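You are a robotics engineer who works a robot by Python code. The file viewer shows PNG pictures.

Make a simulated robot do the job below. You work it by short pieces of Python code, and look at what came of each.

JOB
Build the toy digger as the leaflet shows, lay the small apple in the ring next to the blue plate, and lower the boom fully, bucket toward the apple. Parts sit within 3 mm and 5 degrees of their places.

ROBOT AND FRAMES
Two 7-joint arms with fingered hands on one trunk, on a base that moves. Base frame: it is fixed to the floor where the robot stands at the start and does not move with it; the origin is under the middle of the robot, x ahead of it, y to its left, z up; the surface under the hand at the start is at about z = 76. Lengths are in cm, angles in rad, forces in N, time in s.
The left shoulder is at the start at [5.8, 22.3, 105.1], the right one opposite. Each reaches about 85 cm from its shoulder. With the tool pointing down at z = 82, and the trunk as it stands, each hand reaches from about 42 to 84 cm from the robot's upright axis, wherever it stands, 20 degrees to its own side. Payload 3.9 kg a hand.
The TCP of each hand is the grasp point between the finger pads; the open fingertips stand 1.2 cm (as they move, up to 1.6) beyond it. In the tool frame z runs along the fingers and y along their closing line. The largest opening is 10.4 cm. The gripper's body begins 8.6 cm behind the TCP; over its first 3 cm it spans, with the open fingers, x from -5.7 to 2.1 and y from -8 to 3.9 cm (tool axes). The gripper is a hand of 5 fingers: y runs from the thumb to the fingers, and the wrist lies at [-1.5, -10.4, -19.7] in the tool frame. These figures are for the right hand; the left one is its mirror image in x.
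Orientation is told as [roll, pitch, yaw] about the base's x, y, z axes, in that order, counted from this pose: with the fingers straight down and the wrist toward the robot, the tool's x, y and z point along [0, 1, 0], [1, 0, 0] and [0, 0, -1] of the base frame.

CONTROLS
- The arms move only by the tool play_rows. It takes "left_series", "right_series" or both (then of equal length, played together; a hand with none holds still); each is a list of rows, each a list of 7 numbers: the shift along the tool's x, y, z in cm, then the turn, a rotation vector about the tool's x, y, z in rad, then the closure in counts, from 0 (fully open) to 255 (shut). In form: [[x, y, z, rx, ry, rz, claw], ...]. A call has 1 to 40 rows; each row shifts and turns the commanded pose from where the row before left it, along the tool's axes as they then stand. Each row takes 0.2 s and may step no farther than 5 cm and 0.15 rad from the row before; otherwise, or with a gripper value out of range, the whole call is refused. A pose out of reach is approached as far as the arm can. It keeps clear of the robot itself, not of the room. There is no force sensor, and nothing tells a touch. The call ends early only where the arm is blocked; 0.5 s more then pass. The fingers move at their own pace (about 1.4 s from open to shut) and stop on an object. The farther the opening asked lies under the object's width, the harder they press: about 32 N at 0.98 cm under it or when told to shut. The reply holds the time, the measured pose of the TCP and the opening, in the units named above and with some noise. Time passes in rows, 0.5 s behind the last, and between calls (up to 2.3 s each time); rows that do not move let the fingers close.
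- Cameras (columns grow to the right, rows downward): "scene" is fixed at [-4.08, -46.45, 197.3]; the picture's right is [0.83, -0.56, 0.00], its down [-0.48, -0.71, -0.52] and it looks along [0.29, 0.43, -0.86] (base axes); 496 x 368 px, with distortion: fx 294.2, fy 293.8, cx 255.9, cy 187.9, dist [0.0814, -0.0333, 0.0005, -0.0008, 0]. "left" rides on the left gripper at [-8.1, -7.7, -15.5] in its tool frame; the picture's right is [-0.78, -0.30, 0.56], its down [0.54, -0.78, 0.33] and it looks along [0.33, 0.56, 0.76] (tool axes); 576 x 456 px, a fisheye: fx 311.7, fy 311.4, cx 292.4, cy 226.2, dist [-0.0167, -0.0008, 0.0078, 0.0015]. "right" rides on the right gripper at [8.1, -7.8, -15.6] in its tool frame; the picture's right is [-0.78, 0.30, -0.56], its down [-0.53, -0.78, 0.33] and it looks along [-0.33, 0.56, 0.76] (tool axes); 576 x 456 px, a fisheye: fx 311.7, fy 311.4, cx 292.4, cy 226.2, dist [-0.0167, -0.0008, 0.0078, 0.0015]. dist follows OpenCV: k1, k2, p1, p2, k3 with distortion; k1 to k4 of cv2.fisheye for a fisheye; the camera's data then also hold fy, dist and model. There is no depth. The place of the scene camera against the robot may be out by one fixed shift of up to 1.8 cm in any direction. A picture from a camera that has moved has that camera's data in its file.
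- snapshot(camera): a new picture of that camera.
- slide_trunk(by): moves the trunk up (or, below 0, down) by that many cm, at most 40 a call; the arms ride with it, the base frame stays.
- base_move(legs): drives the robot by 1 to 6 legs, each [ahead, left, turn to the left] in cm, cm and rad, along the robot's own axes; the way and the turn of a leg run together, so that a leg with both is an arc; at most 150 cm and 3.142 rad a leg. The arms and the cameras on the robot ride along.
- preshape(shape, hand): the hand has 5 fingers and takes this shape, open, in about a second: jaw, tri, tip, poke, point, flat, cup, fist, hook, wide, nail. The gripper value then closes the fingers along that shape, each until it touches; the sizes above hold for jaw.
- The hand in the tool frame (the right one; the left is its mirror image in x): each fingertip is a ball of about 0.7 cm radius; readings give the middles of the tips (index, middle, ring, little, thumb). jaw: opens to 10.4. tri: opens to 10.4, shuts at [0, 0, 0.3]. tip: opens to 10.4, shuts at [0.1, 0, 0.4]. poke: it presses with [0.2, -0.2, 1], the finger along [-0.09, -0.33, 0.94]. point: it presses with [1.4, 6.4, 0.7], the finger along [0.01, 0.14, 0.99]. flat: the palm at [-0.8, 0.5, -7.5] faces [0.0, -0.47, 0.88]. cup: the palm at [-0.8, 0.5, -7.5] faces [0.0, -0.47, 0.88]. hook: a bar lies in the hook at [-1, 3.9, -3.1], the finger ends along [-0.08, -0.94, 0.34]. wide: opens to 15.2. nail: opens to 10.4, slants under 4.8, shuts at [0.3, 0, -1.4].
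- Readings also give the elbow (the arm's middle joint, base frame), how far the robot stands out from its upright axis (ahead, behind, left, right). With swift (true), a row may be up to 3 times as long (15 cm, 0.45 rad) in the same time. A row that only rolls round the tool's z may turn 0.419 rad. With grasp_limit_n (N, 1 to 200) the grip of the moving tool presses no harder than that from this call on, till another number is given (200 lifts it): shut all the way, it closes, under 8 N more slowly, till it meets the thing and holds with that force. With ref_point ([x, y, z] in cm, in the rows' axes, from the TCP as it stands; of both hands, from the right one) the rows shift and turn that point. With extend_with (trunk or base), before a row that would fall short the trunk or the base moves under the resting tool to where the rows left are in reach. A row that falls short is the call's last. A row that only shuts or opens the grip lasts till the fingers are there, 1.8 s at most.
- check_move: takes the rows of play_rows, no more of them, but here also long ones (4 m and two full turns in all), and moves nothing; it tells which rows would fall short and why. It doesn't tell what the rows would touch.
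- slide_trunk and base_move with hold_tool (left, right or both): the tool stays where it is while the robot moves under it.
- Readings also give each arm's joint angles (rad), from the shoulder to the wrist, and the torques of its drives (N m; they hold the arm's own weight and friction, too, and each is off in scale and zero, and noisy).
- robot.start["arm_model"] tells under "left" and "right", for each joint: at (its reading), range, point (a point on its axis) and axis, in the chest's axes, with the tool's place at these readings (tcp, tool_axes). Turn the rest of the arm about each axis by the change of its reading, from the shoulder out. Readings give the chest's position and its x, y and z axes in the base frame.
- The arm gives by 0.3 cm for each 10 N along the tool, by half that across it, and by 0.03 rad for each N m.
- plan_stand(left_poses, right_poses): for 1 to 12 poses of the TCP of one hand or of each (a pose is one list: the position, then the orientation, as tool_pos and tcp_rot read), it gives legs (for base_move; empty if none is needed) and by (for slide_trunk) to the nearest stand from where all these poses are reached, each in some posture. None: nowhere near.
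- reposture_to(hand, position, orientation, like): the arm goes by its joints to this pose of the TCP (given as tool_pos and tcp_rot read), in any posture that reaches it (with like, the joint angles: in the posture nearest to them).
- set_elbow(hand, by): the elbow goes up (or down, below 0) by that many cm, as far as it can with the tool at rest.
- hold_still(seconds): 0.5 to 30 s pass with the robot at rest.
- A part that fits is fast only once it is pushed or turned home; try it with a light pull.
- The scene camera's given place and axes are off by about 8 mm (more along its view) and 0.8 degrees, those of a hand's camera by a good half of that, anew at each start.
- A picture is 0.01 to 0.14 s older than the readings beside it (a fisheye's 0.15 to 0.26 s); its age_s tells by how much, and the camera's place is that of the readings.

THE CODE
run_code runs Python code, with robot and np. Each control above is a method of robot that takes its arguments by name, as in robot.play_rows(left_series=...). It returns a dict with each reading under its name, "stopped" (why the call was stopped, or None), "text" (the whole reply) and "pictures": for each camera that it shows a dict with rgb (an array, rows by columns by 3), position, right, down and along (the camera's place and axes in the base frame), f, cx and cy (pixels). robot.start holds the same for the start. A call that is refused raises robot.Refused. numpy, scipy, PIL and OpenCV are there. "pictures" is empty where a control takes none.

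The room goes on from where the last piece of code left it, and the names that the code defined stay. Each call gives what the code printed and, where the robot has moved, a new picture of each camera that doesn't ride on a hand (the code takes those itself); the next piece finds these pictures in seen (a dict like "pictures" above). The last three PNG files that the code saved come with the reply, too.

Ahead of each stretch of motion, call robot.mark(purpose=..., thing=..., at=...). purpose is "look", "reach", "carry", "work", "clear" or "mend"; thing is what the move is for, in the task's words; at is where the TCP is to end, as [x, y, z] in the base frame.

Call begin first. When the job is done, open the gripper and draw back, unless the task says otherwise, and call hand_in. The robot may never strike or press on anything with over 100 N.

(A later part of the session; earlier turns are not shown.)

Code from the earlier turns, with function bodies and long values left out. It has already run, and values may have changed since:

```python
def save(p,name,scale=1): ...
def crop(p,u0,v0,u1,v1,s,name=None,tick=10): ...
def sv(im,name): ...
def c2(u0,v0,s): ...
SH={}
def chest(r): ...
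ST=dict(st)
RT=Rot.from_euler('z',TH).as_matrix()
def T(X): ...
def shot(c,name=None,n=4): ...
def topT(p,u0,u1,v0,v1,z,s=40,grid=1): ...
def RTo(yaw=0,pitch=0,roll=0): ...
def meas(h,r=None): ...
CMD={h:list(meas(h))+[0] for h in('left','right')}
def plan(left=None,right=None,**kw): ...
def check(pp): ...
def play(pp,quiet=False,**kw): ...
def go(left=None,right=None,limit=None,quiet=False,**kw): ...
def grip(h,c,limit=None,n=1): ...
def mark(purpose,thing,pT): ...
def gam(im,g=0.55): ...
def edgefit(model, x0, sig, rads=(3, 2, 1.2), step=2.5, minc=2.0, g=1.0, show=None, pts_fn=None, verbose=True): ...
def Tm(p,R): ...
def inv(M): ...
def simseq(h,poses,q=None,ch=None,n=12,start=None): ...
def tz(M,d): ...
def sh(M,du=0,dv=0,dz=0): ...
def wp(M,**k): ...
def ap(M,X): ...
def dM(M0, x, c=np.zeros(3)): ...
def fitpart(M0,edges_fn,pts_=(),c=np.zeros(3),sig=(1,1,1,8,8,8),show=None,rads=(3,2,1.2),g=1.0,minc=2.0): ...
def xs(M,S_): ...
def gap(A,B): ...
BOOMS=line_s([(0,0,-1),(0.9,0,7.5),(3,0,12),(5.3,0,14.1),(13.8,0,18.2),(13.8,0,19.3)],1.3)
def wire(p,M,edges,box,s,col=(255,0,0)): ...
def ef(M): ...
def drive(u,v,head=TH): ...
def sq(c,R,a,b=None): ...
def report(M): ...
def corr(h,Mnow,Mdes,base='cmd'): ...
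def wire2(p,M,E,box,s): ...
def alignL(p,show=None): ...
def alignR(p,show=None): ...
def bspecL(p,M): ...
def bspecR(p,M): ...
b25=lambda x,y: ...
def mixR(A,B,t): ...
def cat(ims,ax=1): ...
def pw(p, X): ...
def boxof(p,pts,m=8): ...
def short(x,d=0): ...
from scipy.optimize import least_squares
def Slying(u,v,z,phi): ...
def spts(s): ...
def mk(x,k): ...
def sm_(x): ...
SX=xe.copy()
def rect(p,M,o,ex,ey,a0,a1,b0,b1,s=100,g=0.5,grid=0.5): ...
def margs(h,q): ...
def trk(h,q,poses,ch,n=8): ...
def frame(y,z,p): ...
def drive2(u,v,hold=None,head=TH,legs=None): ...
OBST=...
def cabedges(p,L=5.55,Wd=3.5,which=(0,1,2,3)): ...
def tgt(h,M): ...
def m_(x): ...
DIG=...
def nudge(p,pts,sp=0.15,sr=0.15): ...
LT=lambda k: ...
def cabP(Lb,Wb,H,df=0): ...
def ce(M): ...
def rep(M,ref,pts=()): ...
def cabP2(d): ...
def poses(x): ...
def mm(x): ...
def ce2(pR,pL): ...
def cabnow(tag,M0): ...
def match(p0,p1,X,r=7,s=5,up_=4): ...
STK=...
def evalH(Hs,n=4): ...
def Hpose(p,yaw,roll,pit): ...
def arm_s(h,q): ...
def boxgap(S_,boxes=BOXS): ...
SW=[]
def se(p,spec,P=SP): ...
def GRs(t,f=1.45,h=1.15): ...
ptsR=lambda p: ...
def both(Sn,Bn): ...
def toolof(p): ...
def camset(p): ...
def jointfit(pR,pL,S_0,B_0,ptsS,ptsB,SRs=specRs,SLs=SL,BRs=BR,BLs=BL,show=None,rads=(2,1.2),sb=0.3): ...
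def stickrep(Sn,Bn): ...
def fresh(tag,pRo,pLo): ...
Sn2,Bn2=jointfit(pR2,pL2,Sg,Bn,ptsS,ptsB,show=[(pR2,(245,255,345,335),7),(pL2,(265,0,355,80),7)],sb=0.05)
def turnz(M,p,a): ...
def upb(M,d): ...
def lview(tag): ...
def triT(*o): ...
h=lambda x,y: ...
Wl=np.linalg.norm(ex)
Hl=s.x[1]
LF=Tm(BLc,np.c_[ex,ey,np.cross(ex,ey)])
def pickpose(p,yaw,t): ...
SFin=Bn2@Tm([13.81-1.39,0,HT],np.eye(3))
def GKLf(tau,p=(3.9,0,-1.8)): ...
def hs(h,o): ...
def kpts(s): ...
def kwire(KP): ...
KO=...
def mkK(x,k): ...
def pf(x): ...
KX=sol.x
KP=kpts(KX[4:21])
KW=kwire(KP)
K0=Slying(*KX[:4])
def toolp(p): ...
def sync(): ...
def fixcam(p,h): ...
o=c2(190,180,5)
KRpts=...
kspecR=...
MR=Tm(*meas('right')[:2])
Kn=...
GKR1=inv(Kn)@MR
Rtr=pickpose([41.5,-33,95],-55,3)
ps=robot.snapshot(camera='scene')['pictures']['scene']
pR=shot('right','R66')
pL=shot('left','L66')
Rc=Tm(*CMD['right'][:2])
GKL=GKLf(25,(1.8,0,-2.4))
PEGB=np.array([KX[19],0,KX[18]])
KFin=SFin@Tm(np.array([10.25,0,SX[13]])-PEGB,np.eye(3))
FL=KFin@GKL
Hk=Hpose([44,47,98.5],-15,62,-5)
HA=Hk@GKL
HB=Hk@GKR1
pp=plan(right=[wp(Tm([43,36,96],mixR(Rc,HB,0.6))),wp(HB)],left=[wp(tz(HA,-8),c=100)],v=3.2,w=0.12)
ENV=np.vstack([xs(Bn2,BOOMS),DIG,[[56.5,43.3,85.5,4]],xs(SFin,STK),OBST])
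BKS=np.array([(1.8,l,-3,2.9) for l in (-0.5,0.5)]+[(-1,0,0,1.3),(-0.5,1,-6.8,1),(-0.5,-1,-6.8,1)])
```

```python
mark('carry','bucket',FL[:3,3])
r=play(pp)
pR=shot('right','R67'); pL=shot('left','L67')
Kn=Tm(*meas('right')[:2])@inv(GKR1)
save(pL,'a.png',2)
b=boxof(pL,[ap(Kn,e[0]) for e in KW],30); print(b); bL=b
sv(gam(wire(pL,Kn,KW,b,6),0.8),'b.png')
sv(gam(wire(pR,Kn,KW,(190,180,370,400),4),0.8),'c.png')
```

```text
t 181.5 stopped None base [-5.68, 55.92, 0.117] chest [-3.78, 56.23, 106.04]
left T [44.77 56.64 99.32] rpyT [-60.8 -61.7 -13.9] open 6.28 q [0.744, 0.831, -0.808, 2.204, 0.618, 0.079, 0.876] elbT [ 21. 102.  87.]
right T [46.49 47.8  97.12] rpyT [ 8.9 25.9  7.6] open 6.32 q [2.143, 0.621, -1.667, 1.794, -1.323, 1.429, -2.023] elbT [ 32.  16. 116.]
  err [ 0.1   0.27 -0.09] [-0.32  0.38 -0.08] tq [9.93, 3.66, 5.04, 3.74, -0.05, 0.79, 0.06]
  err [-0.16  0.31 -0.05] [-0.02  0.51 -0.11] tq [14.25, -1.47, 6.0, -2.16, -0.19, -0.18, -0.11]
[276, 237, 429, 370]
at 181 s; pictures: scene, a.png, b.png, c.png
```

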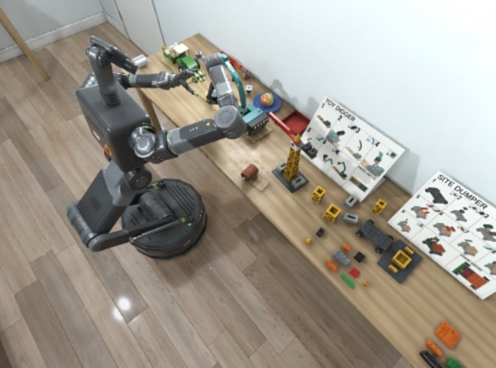

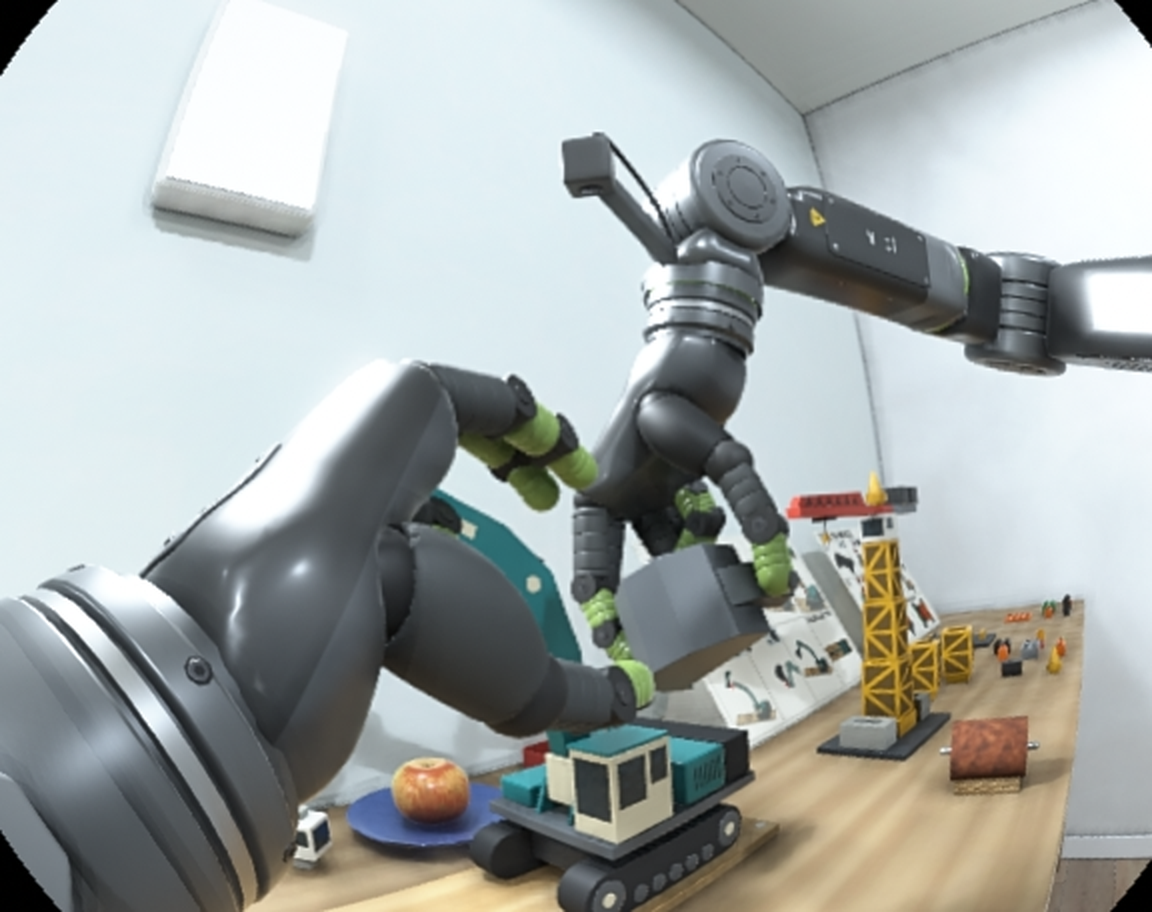

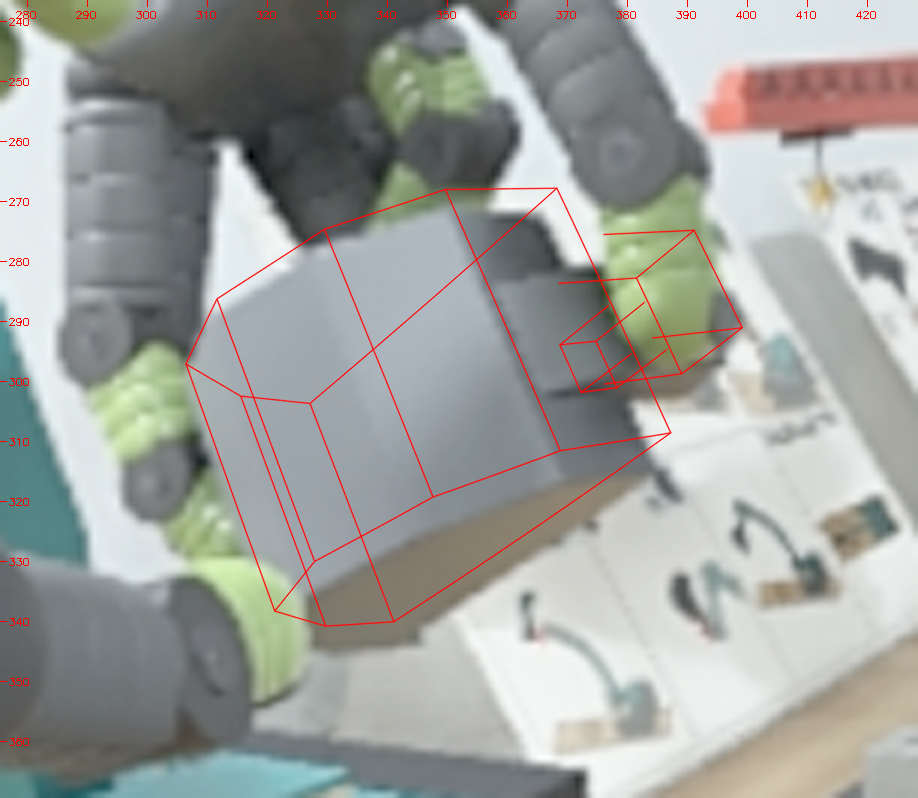

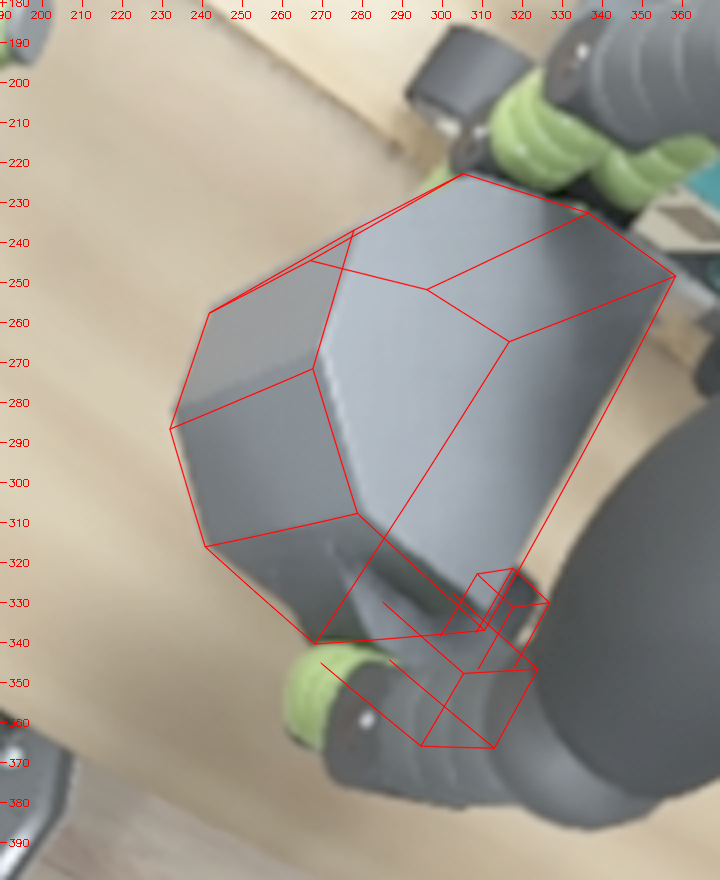

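```python
oL=c2(276,237,6); oR=c2(190,180,4)
pts=[(pL,KP[k],oL(*uv),1) for k,uv in dict(P1r=(453,208),P0r=(532,213),P0l=(657,472),P1l=(567,482),P2r=(313,258),P2l=(417,537),P3r=(217,312),P3l=(313,587),P6l=(424,640)).items()]
pts+=[(pR,KP[k],oR(*uv),1.5) for k,uv in dict(P4r=(460,172),P6r=(668,272),P3r=(350,232),P2r=(317,353),P1r=(358,508),P1l=(205,543),P2l=(172,412),P3l=(212,308)).items()]
def res(x):
    M=dM(Kn,x,np.array([2,0,-3.])); return np.r_[np.concatenate([(pw(p,ap(M,X))-np.array(uv))/w for p,X,uv,w in pts]),x/np.array([1,1,1,8,8,8])]
s=least_squares(res,np.zeros(6)); Kn2=dM(Kn,s.x,np.array([2,0,-3.])); print(np.round(s.x,2),np.round(s.fun,1))
rep(Kn2,Kn,[np.array([2,0,-3.])])
HA=Kn2@GKL; G=tgt('left',HA)
MR=Tm(*meas('right')[:2]); print(gap(xs(MR,hs('right',6.4)),xs(HA,hs('left',5.8))))
r=go(left=[wp(tz(G,-3.5),v=2,c=112),wp(G,v=1.2,c=112)])
pR=shot('right','R68'); pL=shot('left','L68')
sv(gam(wire(pL,Kn2,KW,(220,170,420,380),5),0.8),'b.png'); sv(gam(wire(pR,Kn2,KW,(170,170,380,400),4),0.8),'c.png')
```

```text
[ 0.06 -0.05 -0.39 -0.54  0.28 -1.26] [-2.   1.5  3.9 -0.1  2.  -2.4 -1.9 -0.5  1.2  0.   1.8 -1.8 -0.3  2.5 -0.2  0.4 -4.1  0.3  0.6  0.3  0.4  1.3  0.9 -1.2 -0.7  0.8 -0.8 -1.4 -0.2 -1.3 -0.
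  1.1  0.1 -0.2  0.1 -0.  -0.4 -0.1  0.  -0.2]
rot [ 0.1  1.4 -0.1] [array([ 0.06, -0.05, -0.39])]
(1.6, 3, 4)
t 183.7 stopped None base [-5.68, 55.92, 0.117] chest [-3.76, 56.2, 106.04]
left T [46.2  49.08 97.09] rpyT [-62.3 -61.4 -13.3] open 5.8 q [0.757, 0.553, -0.88, 2.073, 0.541, -0.007, 0.787] elbT [24. 94. 82.]
  err [ 0.04  0.29 -0.1 ] [-0.35  0.04  0.67] tq [10.45, 1.63, 4.7, 4.45, -0.03, 0.91, 0.07]
at 184 s; pictures: scene, b.png, c.png
```

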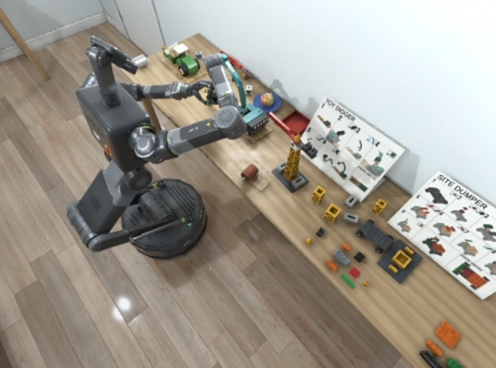

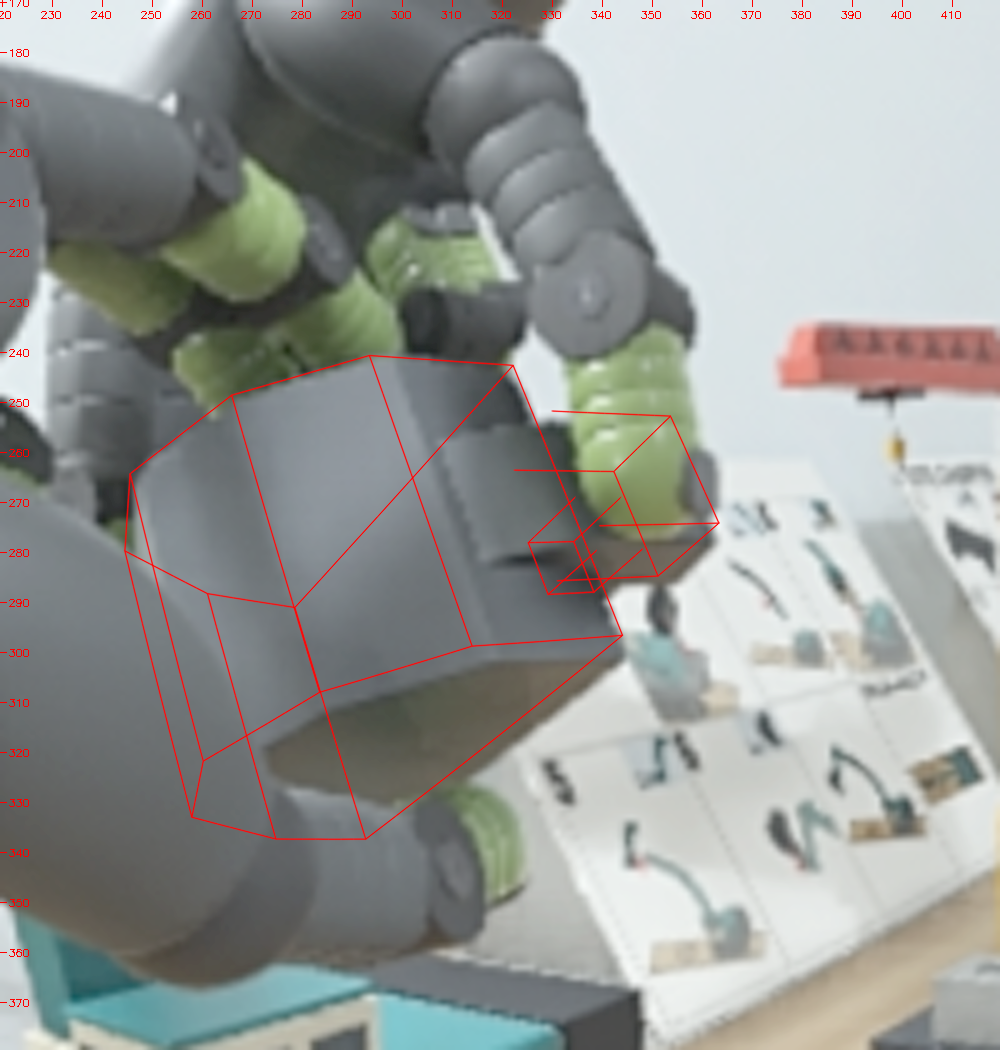

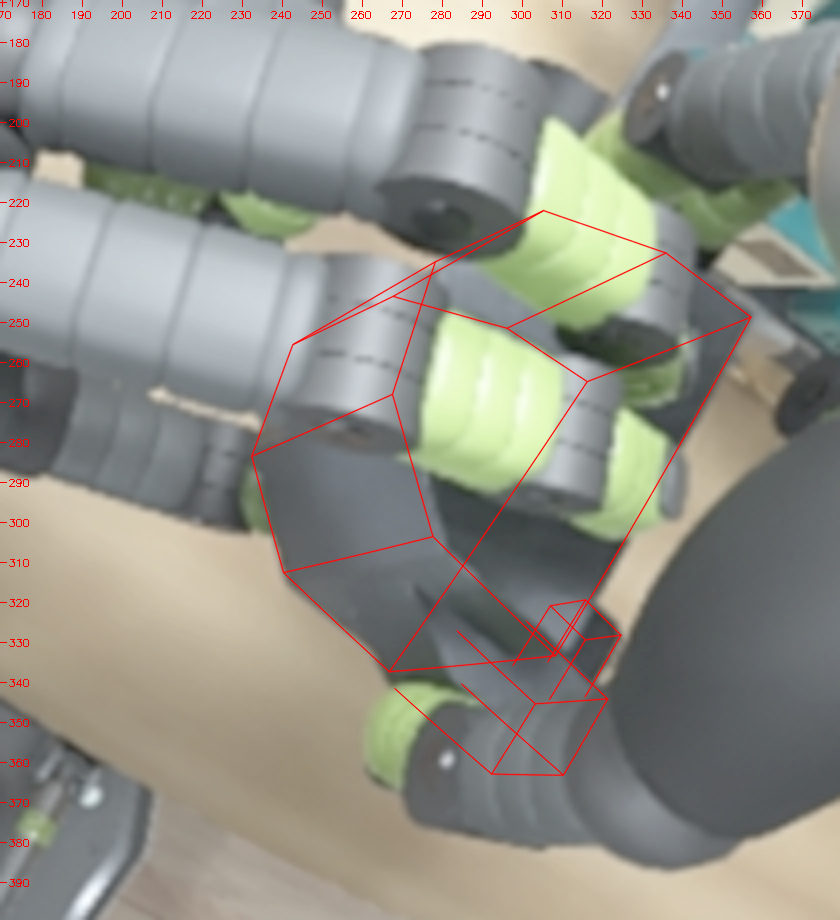

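```python
r=grip('left',205,limit=18,n=4)
print(ST['left_fingertips'],ST['right_fingertips'])
pR=shot('right','R69'); pL=shot('left','L69')
sv(gam(wire(pL,Kn2,KW,(220,170,420,380),5),0.8),'b.png')
```

```text
t 185.3 stopped None base [-5.68, 55.92, 0.117] chest [-3.76, 56.19, 106.04]
left T [46.2  49.06 97.1 ] rpyT [-62.4 -61.5 -13.4] open 3.72 q [0.757, 0.553, -0.88, 2.073, 0.541, -0.007, 0.787] elbT [24. 94. 82.]
  err [ 0.04  0.28 -0.09] [-0.42 -0.    0.51] tq [10.19, 1.14, 4.66, 4.84, -0.05, 0.76, 0.05]
[[-0.87, 2.59, 0.43], [0.95, 2.63, 0.5], [2.49, -0.68, -6.27], [3.62, -0.77, -6.81], [-0.03, -2.68, 0.33]] [[0.81, 3.84, 0.37], [-0.88, 4.2, 0.39], [-2.52, -0.57, -6.47], [-3.75, -0.49, -7.04], [-0.01, -4.01, 0.24]]
at 185 s; pictures: scene, b.png
```

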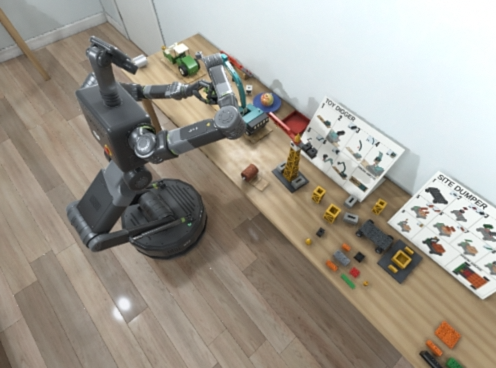

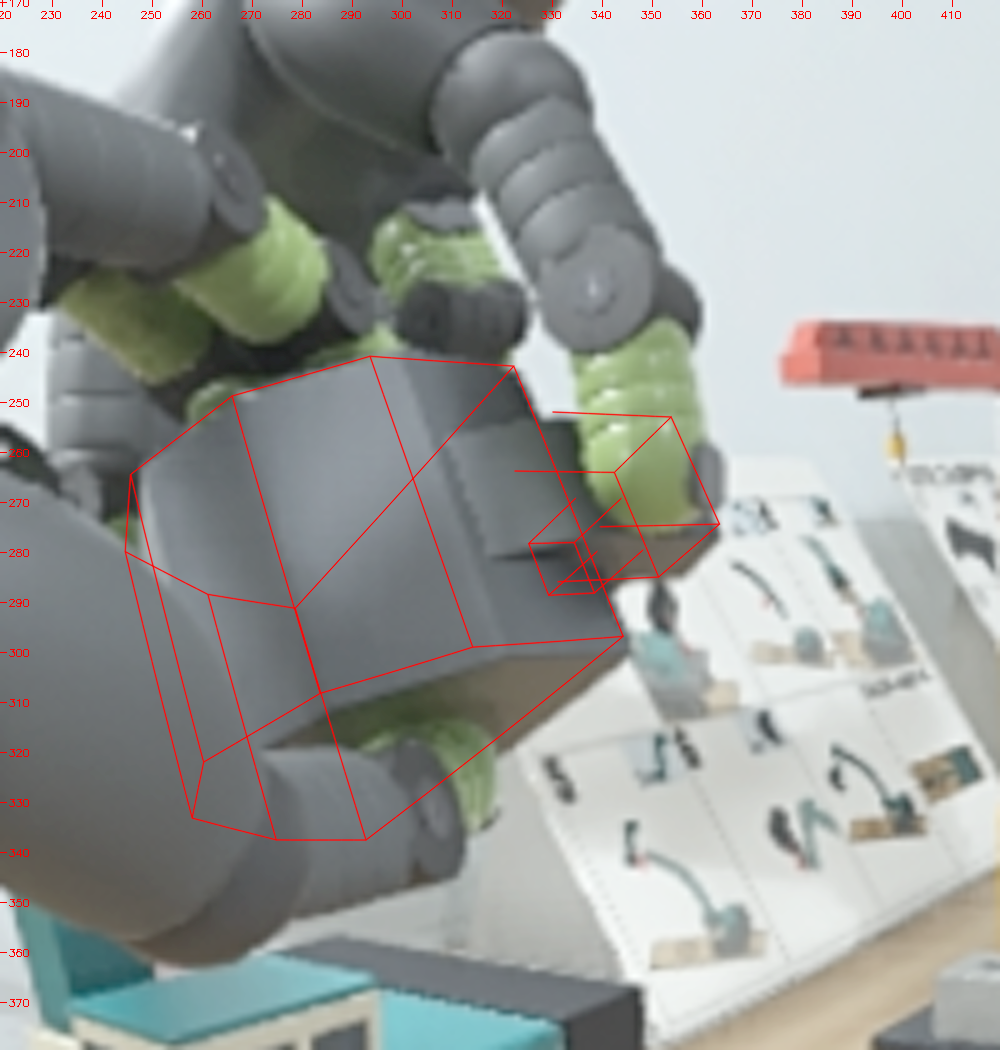

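```python
Rc=Tm(*CMD['right'][:2]); ML=Tm(*meas('left')[:2])
Ra=Rc@Tm([-1.0,0,-2.2],np.eye(3)); Rb=Rc@Tm([-4,0,-5.5],np.eye(3))
for M in (Rc,Ra,Rb): print(gap(xs(M,hs('right',8.8)),xs(ML,hs('left',3.8))))
mark('clear','bucket',Rb[:3,3])
r=go(right=[wp(Rc,c=45,t=0.6),wp(Ra,v=1.5,c=45),wp(Rb,v=2,c=45)])
pL=shot('left','L70'); pR=shot('right','R70')
sv(gam(wire(pL,Kn2,KW,(220,210,400,360),6),0.8),'b.png')
b=boxof(pR,[ap(Kn2,e[0]) for e in KW],20); print(b); sv(gam(wire(pR,Kn2,KW,b,6),0.8),'c.png')
Rc=Tm(*CMD['right'][:2]); Lc=Tm(*CMD['left'][:2])
GKL1=inv(Kn2)@ML; FL=KFin@GKL1
PreK=sh(FL,0,4.2,2.1)
Rv=Tm([51.5,53,89.5],RTo(25,-10))
wl=[wp(Tm([46,58,97.5],mixR(Lc,PreK,0.25))),wp(Tm([51,71,99],mixR(Lc,PreK,0.8))),wp(sh(PreK,-3,0.8,0.3)),wp(PreK,v=2)]
wr=[wp(Tm([49,44,99],mixR(Rc,Rv,0.3))),wp(Rv,c=110)]
pp=plan(left=wl,right=wr,v=3.2,w=0.12); check(pp)
for a,b in zip(pp['left'],pp['right']):
    A=Tm(a[0],a[1]); B=Tm(b[0],b[1]); K_=xs(A@inv(GKL1),BKS)
    print(np.round(a[0],1),np.round(b[0],1),gap(xs(A,hs('left',3.8)),xs(B,hs('right',8)))[0],gap(K_,xs(B,hs('right',8)))[0],gap(xs(B,hs('right',8)),ENV)[0],gap(K_,ENV)[0],gap(xs(A,hs('left',3.8)),ENV)[0])
simseq('left',[w_['M'] if isinstance(w_,dict) and 'M' in w_ else Tm(w_['p'],w_['R']) for w_ in wl]) if isinstance(wl[0],dict) else print(short(wl[0]))
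```

```text
(2.3, 12, 0)
(2.9, 0, 4)
(5.3, 0, 4)
t 188.5 stopped None base [-5.68, 55.92, 0.117] chest [-3.47, 56.13, 105.33]
right T [ 49.2   43.45 101.38] rpyT [ 8.9 26.1  8.1] open 8.45 q [2.227, 0.668, -1.66, 1.646, -1.241, 1.529, -2.211] elbT [ 31.  15. 117.]
  err [-0.14  0.43 -0.14] [0.01 0.68 0.38] tq [13.93, -2.82, 6.16, -2.07, -0.13, -0.22, -0.09]
[138, 198, 284, 358]
[14, 14] every row is in reach
left fingertips at the last pose, as now bent (base frame): [[54.4, 80.5, 98.5], [54.3, 81.3, 97.0], [50.4, 87.7, 98.5], [50.2, 88.8, 97.7], [49.1, 80.3, 97.9]]
right fingertips at the last pose, as now bent (base frame): [[48.1, 62.6, 89.8], [49.0, 61.1, 89.7], [44.3, 56.2, 94.7], [44.6, 55.2, 95.2], [40.2, 56.6, 88.2]]
[46.1 49.7 97.2] [ 49.3  43.1 101.3] 5.4 3.3 4.0 6.7 9.4
[46.1 52.  97.3] [ 49.2  43.3 100.8] 6.9 4.4 3.9 7.6 9.3
[46.1 55.2 97.4] [ 49.1  43.6 100.1] 9.3 6.5 3.7 9.5 8.7
[46.3 58.2 97.6] [49.1 43.9 99.4] 11.6 8.7 3.6 11.0 8.4
[47.1 60.9 97.8] [49.2 44.5 98.5] 13.2 10.4 3.4 9.6 7.8
[48.1 63.5 98.1] [49.4 45.5 97.4] 14.5 11.7 2.9 8.3 7.6
[49.1 66.1 98.4] [49.7 46.6 96.3] 15.6 13.1 2.7 7.1 6.9
[50.1 68.6 98.7] [50.  47.6 95.1] 16.8 14.5 2.9 6.5 6.7
[51.7 70.8 98.8] [50.3 48.7 94. ] 17.7 15.4 3.1 5.8 6.4
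[54.2 72.5 98.7] [50.6 49.8 92.9] 18.1 15.7 2.9 4.8 5.9
[57.  73.6 98.5] [50.9 50.9 91.8] 18.4 15.6 3.1 4.2 5.6
[59.3 74.  98.3] [51.2 51.9 90.6] 17.6 15.1 3.7 3.7 5.7
[60.8 73.7 98.1] [51.4 52.7 89.8] 16.7 14.2 4.4 3.3 5.7
[61.3 73.6 98.1] [51.5 53.  89.5] 16.4 13.9 4.6 3.2 5.7
left tcp [46. 58. 98.] q [ 0.74  0.88 -0.76  2.24  0.58 -0.11  1.18] marg 0.27 err 0.000 dq 0.32 elb [ 20. 103.  87.] wr [37. 78. 95.]
left tcp [51. 71. 99.] q [ 1.54  1.33 -1.38  2.1   1.96 -0.25  0.69] marg 0.27 err 0.000 dq 1.38 elb [ 17. 110. 103.] wr [ 40.  90. 104.]
left tcp [58. 74. 98.] q [ 1.6   1.18 -1.35  1.76  2.1  -0.53  0.68] marg 0.44 err 0.000 dq 0.34 elb [ 22. 108. 103.] wr [ 48.  93. 106.]
left tcp [61. 74. 98.] q [ 1.59  1.08 -1.35  1.65  2.11 -0.55  0.65] marg 0.76 err 0.000 dq 0.12 elb [ 24. 106. 103.] wr [ 51.  92. 105.]
at 189 s; pictures: scene, b.png, c.png
```

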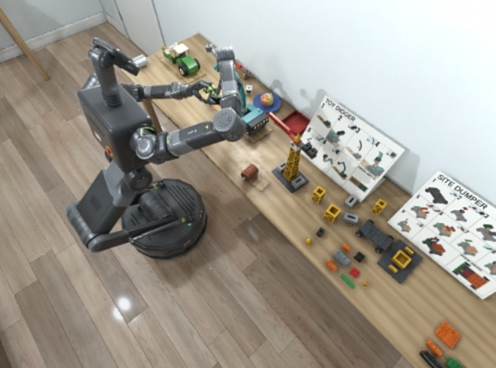

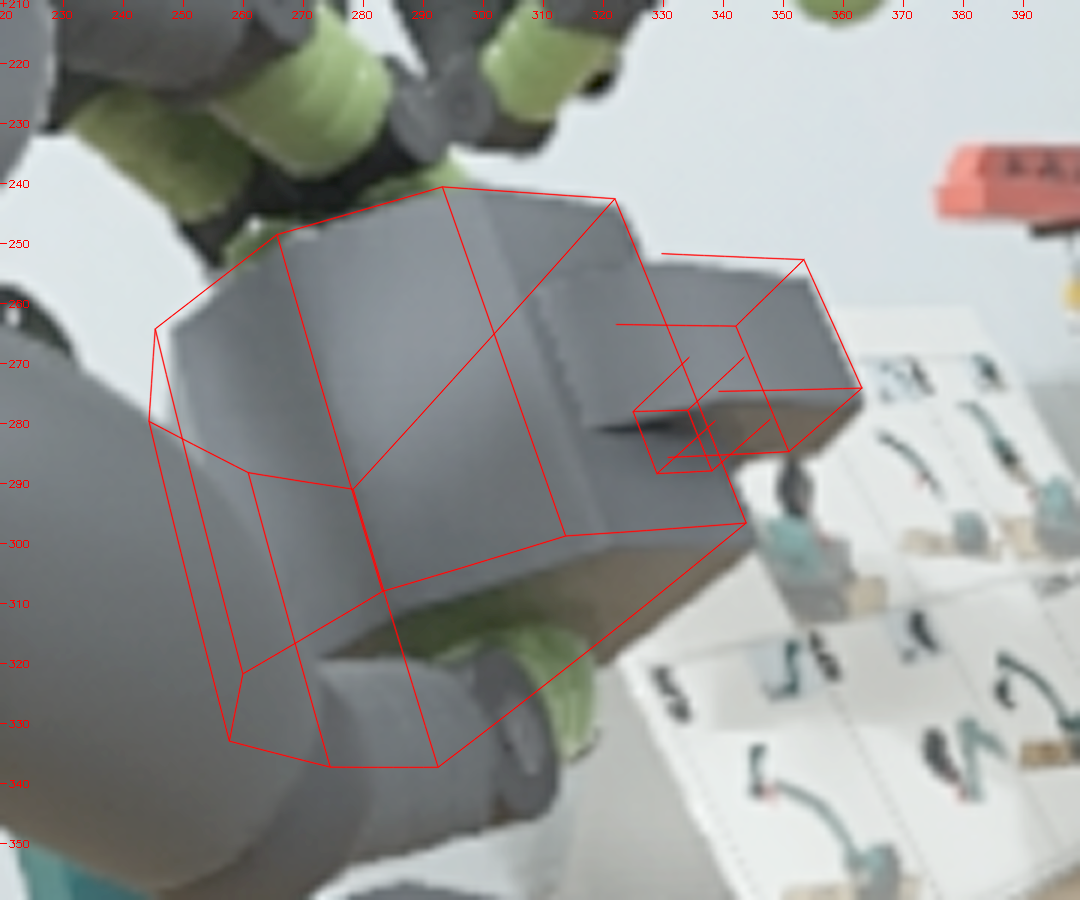

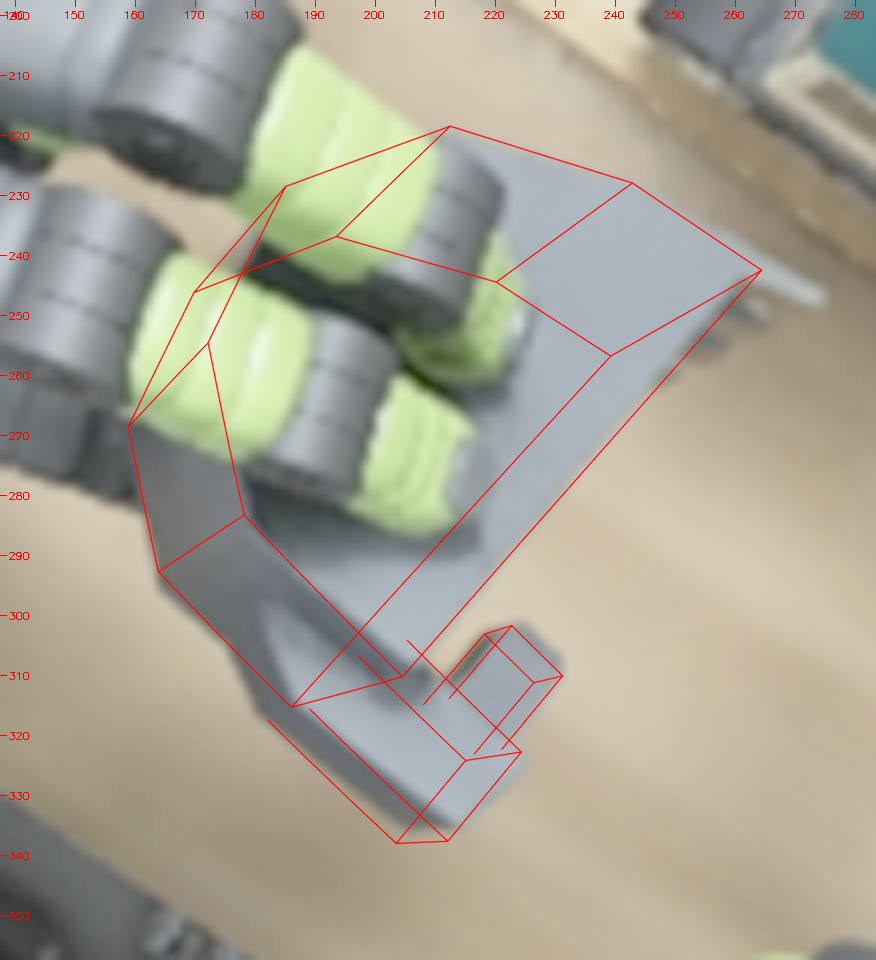

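```python
oL=c2(220,210,6); oR=c2(138,198,6)
KO2=[('L70',oL,dict(P0r=(617,203),P0l=(757,541),LTr=(810,279),LTl=(865,400),LBl=(800,460))),
('R70',oR,dict(P6r=(762,270),P5r=(635,182),P0r=(418,668),LTr=(463,825),LTl=(415,828),LBr=(528,763),gF0r=(452,692),gB0r=(505,740))),KO[2]]
KXo=KX.copy()
def mk2(x,k):
    if k=='R61': return dM(K0,x[23:29],np.array([2,0,-3.]))
    M=dM(Kn2,x[:6],np.array([2,0,-3.])); return sh(M,*x[29:32]) if k=='L70' else M
def pf(x):
    P=kpts(x[6:23]); out=[]
    for k,o,d in KO2:
        M=mk2(x,k)
        for n,uv in d.items(): out.append((pw(SH[k],ap(M,P[n]))-np.array(o(*uv)))/0.8)
    return np.concatenate(out)
def mod(x):
    P=kpts(x[6:23]); E=[]
    spec={'L70':[('P0r','P0l',.03,.22),('P0r','P0l',.8,.97),('LTr','LTl',.1,.9),('LTr','LVr',.1,.7),('LTl','LVl',.1,.7),('LTl','LBl',.15,.85),('P0l','P6l',.05,.4),('P0l','P1l',.1,.8),('P0r','P1r',.05,.6),('LBl','LUl',.1,.5)],
          'R70':[('P6r','P0r',.3,.92),('P5r','P6r',.1,.9),('P4r','P5r',.2,.9),('LTr','LBr',.15,.85),('LTl','LVl',.1,.8),('gF1r','gB1r',.25,.75),('gB0r','gB1r',.2,.8),('gF0l','gF1l',.25,.8),('P1l','P2l',.1,.8)],
          'R61':[('P6r','P0r',.15,.75),('P5r','P6r',.1,.9),('P4r','P5r',.2,.9),('LTl','LVl',.1,.8),('gF1r','gB1r',.25,.75),('P1l','P2l',.1,.9),('P2l','P3l',.1,.9),('P3r','P4r',.1,.9)]}
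    for k,l in spec.items(): E+=se(SH[k],l,P)(mk2(x,k))
    return E
x0=np.r_[np.zeros(6),KX[4:21],np.zeros(9)]
sig=np.r_[.5,.5,.5,4,4,4,np.ones(17)*.3,.2,.2,.1,.5,.5,3,.2,.2,.2]
x=least_squares(lambda x:np.r_[pf(x),(x-x0)/sig],x0).x
x=edgefit(mod,x,sig,rads=(1.5,1.2),step=1.5,pts_fn=pf,show=[(SH['L70'],(270,225,375,330),6),(SH['R70'],(150,210,280,345),5)])
print(dict(zip('w,wl,p1f,p2f,p2h,p3f,p3h,p4f,p4h,p5f,p5h,p6h,lf,lh,l0,pf,pl'.split(','),np.round(x[6:23],2).tolist())))
KS=x[6:23].copy(); KP=kpts(KS); KW=kwire(KP); Kn3=mk2(x,'L70'); PEGB=np.array([KS[15],0,KS[14]])
def toolfrom(p): # tool pose that belongs to a picture's camera pose
    C=Tm(T(p['position']),RT.T@np.c_[p['right'],p['down'],p['along']]); return C@inv(TC[p['cam']])
TC={}
for hnd,ks in (('left',['L68','L69','L70']),('right',['R68','R69'])):
    Ms=[inv(Tm(*meas(hnd,SH[k]['st'])[:2]))@Tm(T(SH[k]['position']),RT.T@np.c_[SH[k]['right'],SH[k]['down'],SH[k]['along']]) for k in ks]
    print(hnd,[np.round(M[:3,3],2) for M in Ms]); TC[hnd]=Ms[1]
GKL1=inv(Kn3)@toolfrom(SH['L70']); print(np.round(GKL1,2))
```

```text
x [-0.015  0.015 -0.17   1.21   1.227  0.516  2.195  0.878  2.288  3.814 -1.016  4.446 -2.8    3.74  -4.736  1.826 -6.176 -6.734 -1.861  0.543 -0.704 -1.31
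  1.306  0.075  0.029  0.103  0.031  0.052 -0.756  0.04  -0.218  0.041] 
sd [0.028 0.016 0.088 0.314 0.262 0.326 0.02  0.013 0.039 0.038 0.038 0.031 0.046 0.041 0.052 0.041 0.045 0.05  0.02  0.022 0.03  0.019 0.027 0.042 0.019 0.08
 0.321 0.311 0.355 0.1   0.134 0.089] 
edges [(7, -0.22, 0.19), (7, 0.06, 0.14), (12, 0.4, 0.1), (9, 0.12, 0.33), (9, 0.47, 0.56), (6, -0.52, 0.2), (17, -0.22, 0.26), (13, -0.06, 0.45), (10, -0.12, 0.43), (5, 0.62, 0.31), (33, 0.36, 0.12), (9, -0.21, 0.17), (14, 0.18, 0.16), (7, 0.35, 0.41), (9, -0.19, 0.37), (3, 0.14, 0.01), (6, 0.28, 0.04), (6, -0.21, 0.05), (10, 0.04, 0.13), (34, -0.29, 0.16), (12, -0.04, 0.2), (13, -0.12, 0.31), (4, -0.33, 0.13), (3, -0.25, 0.13), (13, -0.11, 0.26), (12, -0.16, 0.12), (14, 0.09, 0.33)]
{'w': 2.19, 'wl': 0.88, 'p1f': 2.29, 'p2f': 3.81, 'p2h': -1.02, 'p3f': 4.45, 'p3h': -2.8, 'p4f': 3.74, 'p4h': -4.74, 'p5f': 1.83, 'p5h': -6.18, 'p6h': -6.73, 'lf': -1.86, 'lh': 0.54, 'l0': -0.7, 'pf': -1.31, 'pl': 1.31}
left [array([ -8.93,  -8.05, -16.28]), array([ -8.98,  -8.04, -16.26]), array([ -8.97,  -8.04, -16.26])]
right [array([  8.27,  -7.11, -14.72]), array([  8.23,  -7.24, -14.82])]
[[ 0.41  0.02 -0.91  2.32]
 [-0.02 -1.   -0.03 -0.01]
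 [-0.91  0.03 -0.41 -2.09]
 [ 0.    0.    0.    1.  ]]
at 189 s; pictures: fit.png
```

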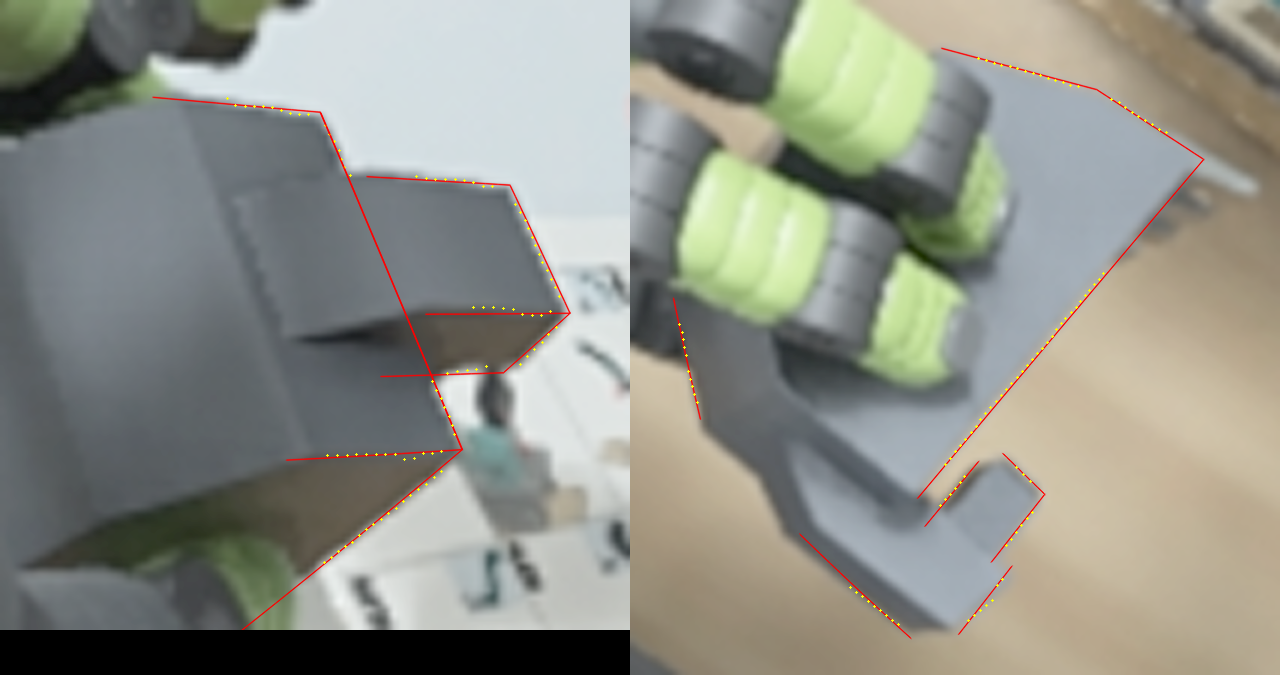

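```python
KFin=sh(SFin,0,0.07,-0.14)@Tm(np.array([10.25,0,SX[13]])-PEGB,np.eye(3)); FL=KFin@GKL1
PreK=sh(FL,0,4.0,2.2)
wl=[wp(Tm([46,58,97.5],mixR(Lc,PreK,0.25))),wp(Tm([51,71,99],mixR(Lc,PreK,0.8))),wp(sh(PreK,-3,0.8,0.3)),wp(PreK,v=2)]
wr=[wp(Tm([48.3,44,99],mixR(Rc,Rv,0.3))),wp(Rv,c=110)]
pp=plan(left=wl,right=wr,v=3.0,w=0.11)
mark('carry','bucket',FL[:3,3])
r=play(pp)
pL=shot('left','L71'); pR=shot('right','R71')
save(pL,'a.png',2); save(pR,'b.png',2)
```

```text
t 192.8 stopped None base [-5.68, 55.92, 0.117] chest [-3.37, 56.22, 105.18]
left T [61.42 74.16 97.99] rpyT [-65.1  -1.1   0.7] open 3.72 q [1.485, 1.091, -1.206, 1.672, 2.032, -0.559, 0.684] elbT [ 24. 107. 101.]
right T [51.14 53.33 89.27] rpyT [ 0.4 -9.1 25.1] open 5.89 q [2.032, 0.609, -1.791, 2.108, -2.175, 1.056, -1.847] elbT [ 34.  16. 112.]
  err [ 0.05  0.47 -0.13] [-0.25  0.17  0.31] tq [12.94, 3.04, 7.36, 1.01, 0.28, 0.79, 0.03]
  err [-0.36  0.33 -0.23] [-0.02  0.97  0.21] tq [13.81, -0.96, 6.23, -1.21, -0.82, -0.14, -0.06]
at 193 s; pictures: scene, a.png, b.png
```

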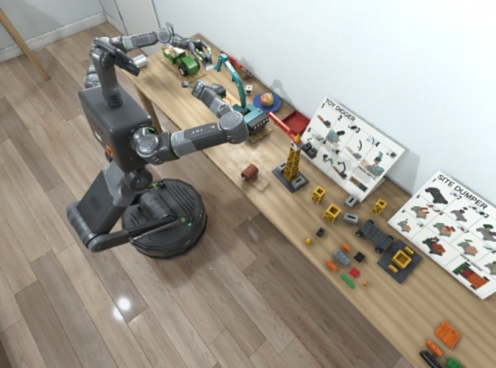

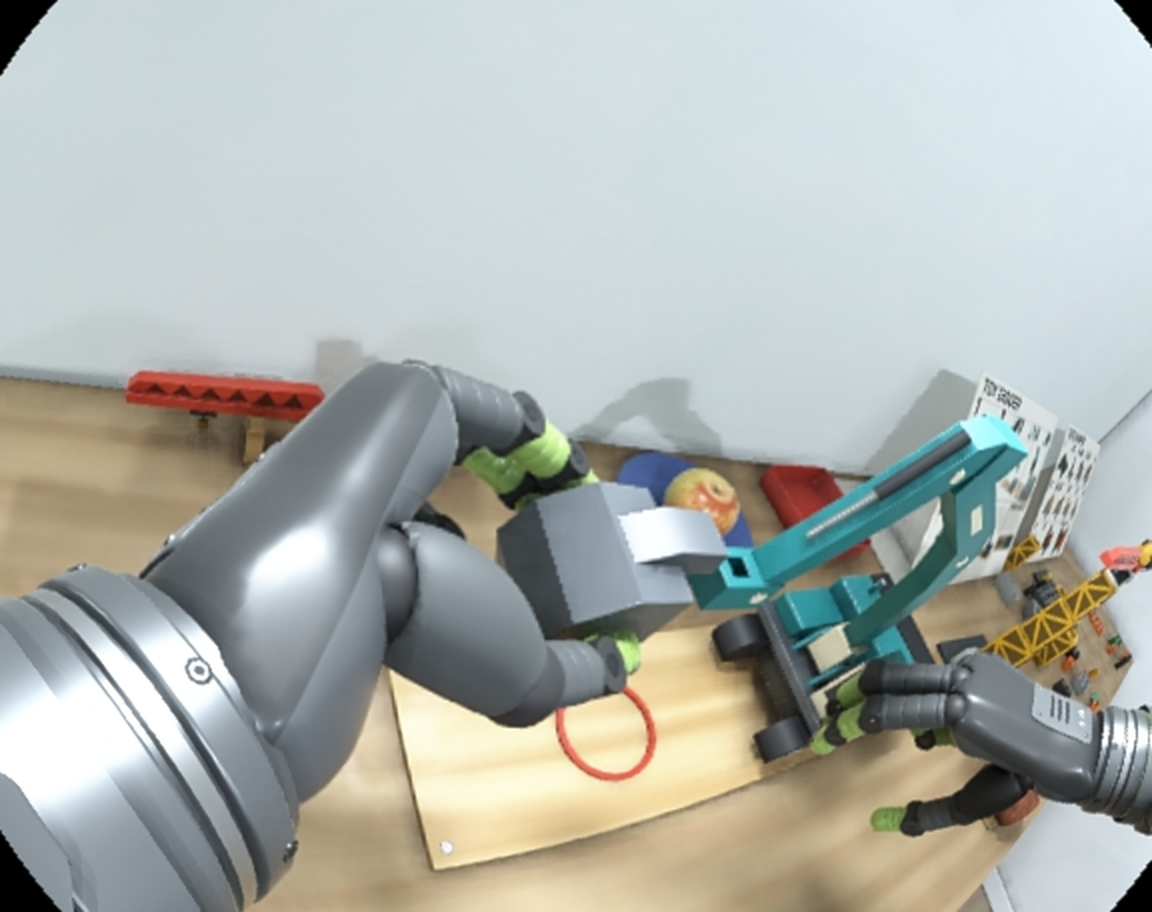

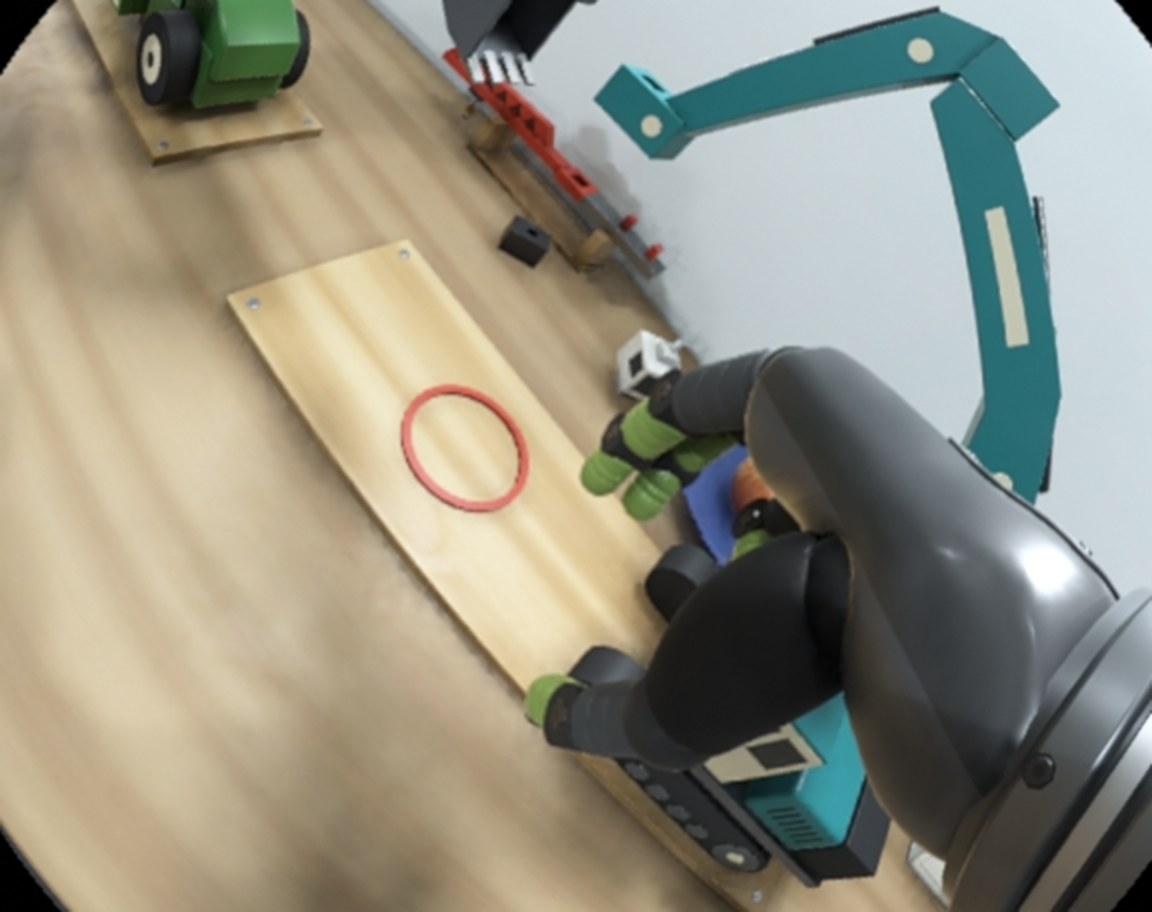

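```python
pL=shot('left','L72'); pR=shot('right','R72')
Kn=toolfrom(pL)@inv(GKL1); Sg=sh(SFin,0,0.07,-0.14)
HOLE=[np.array([10.25+a*.46,b*.46,SX[13]]) for a,b in ((1,1),(1,-1),(-1,-1),(-1,1))]
SW2=SW+[(HOLE[i],HOLE[(i+1)%4]) for i in range(4)]
E=[(ap(Kn,a),ap(Kn,b)) for a,b in KW]+[(ap(Sg,a),ap(Sg,b)) for a,b in SW2]
sv(wire(pL,np.eye(4),E,(290,195,520,325),6),'a.png')
sv(wire(pR,np.eye(4),E,(215,0,535,100),5),'b.png')
cat([gam(crop(pR,455,10,535,85,9),0.7),gam(crop(pL,335,255,400,315,11),0.7)]).save('c.png')
```

```text
at 193 s; pictures: a.png, b.png, c.png
```

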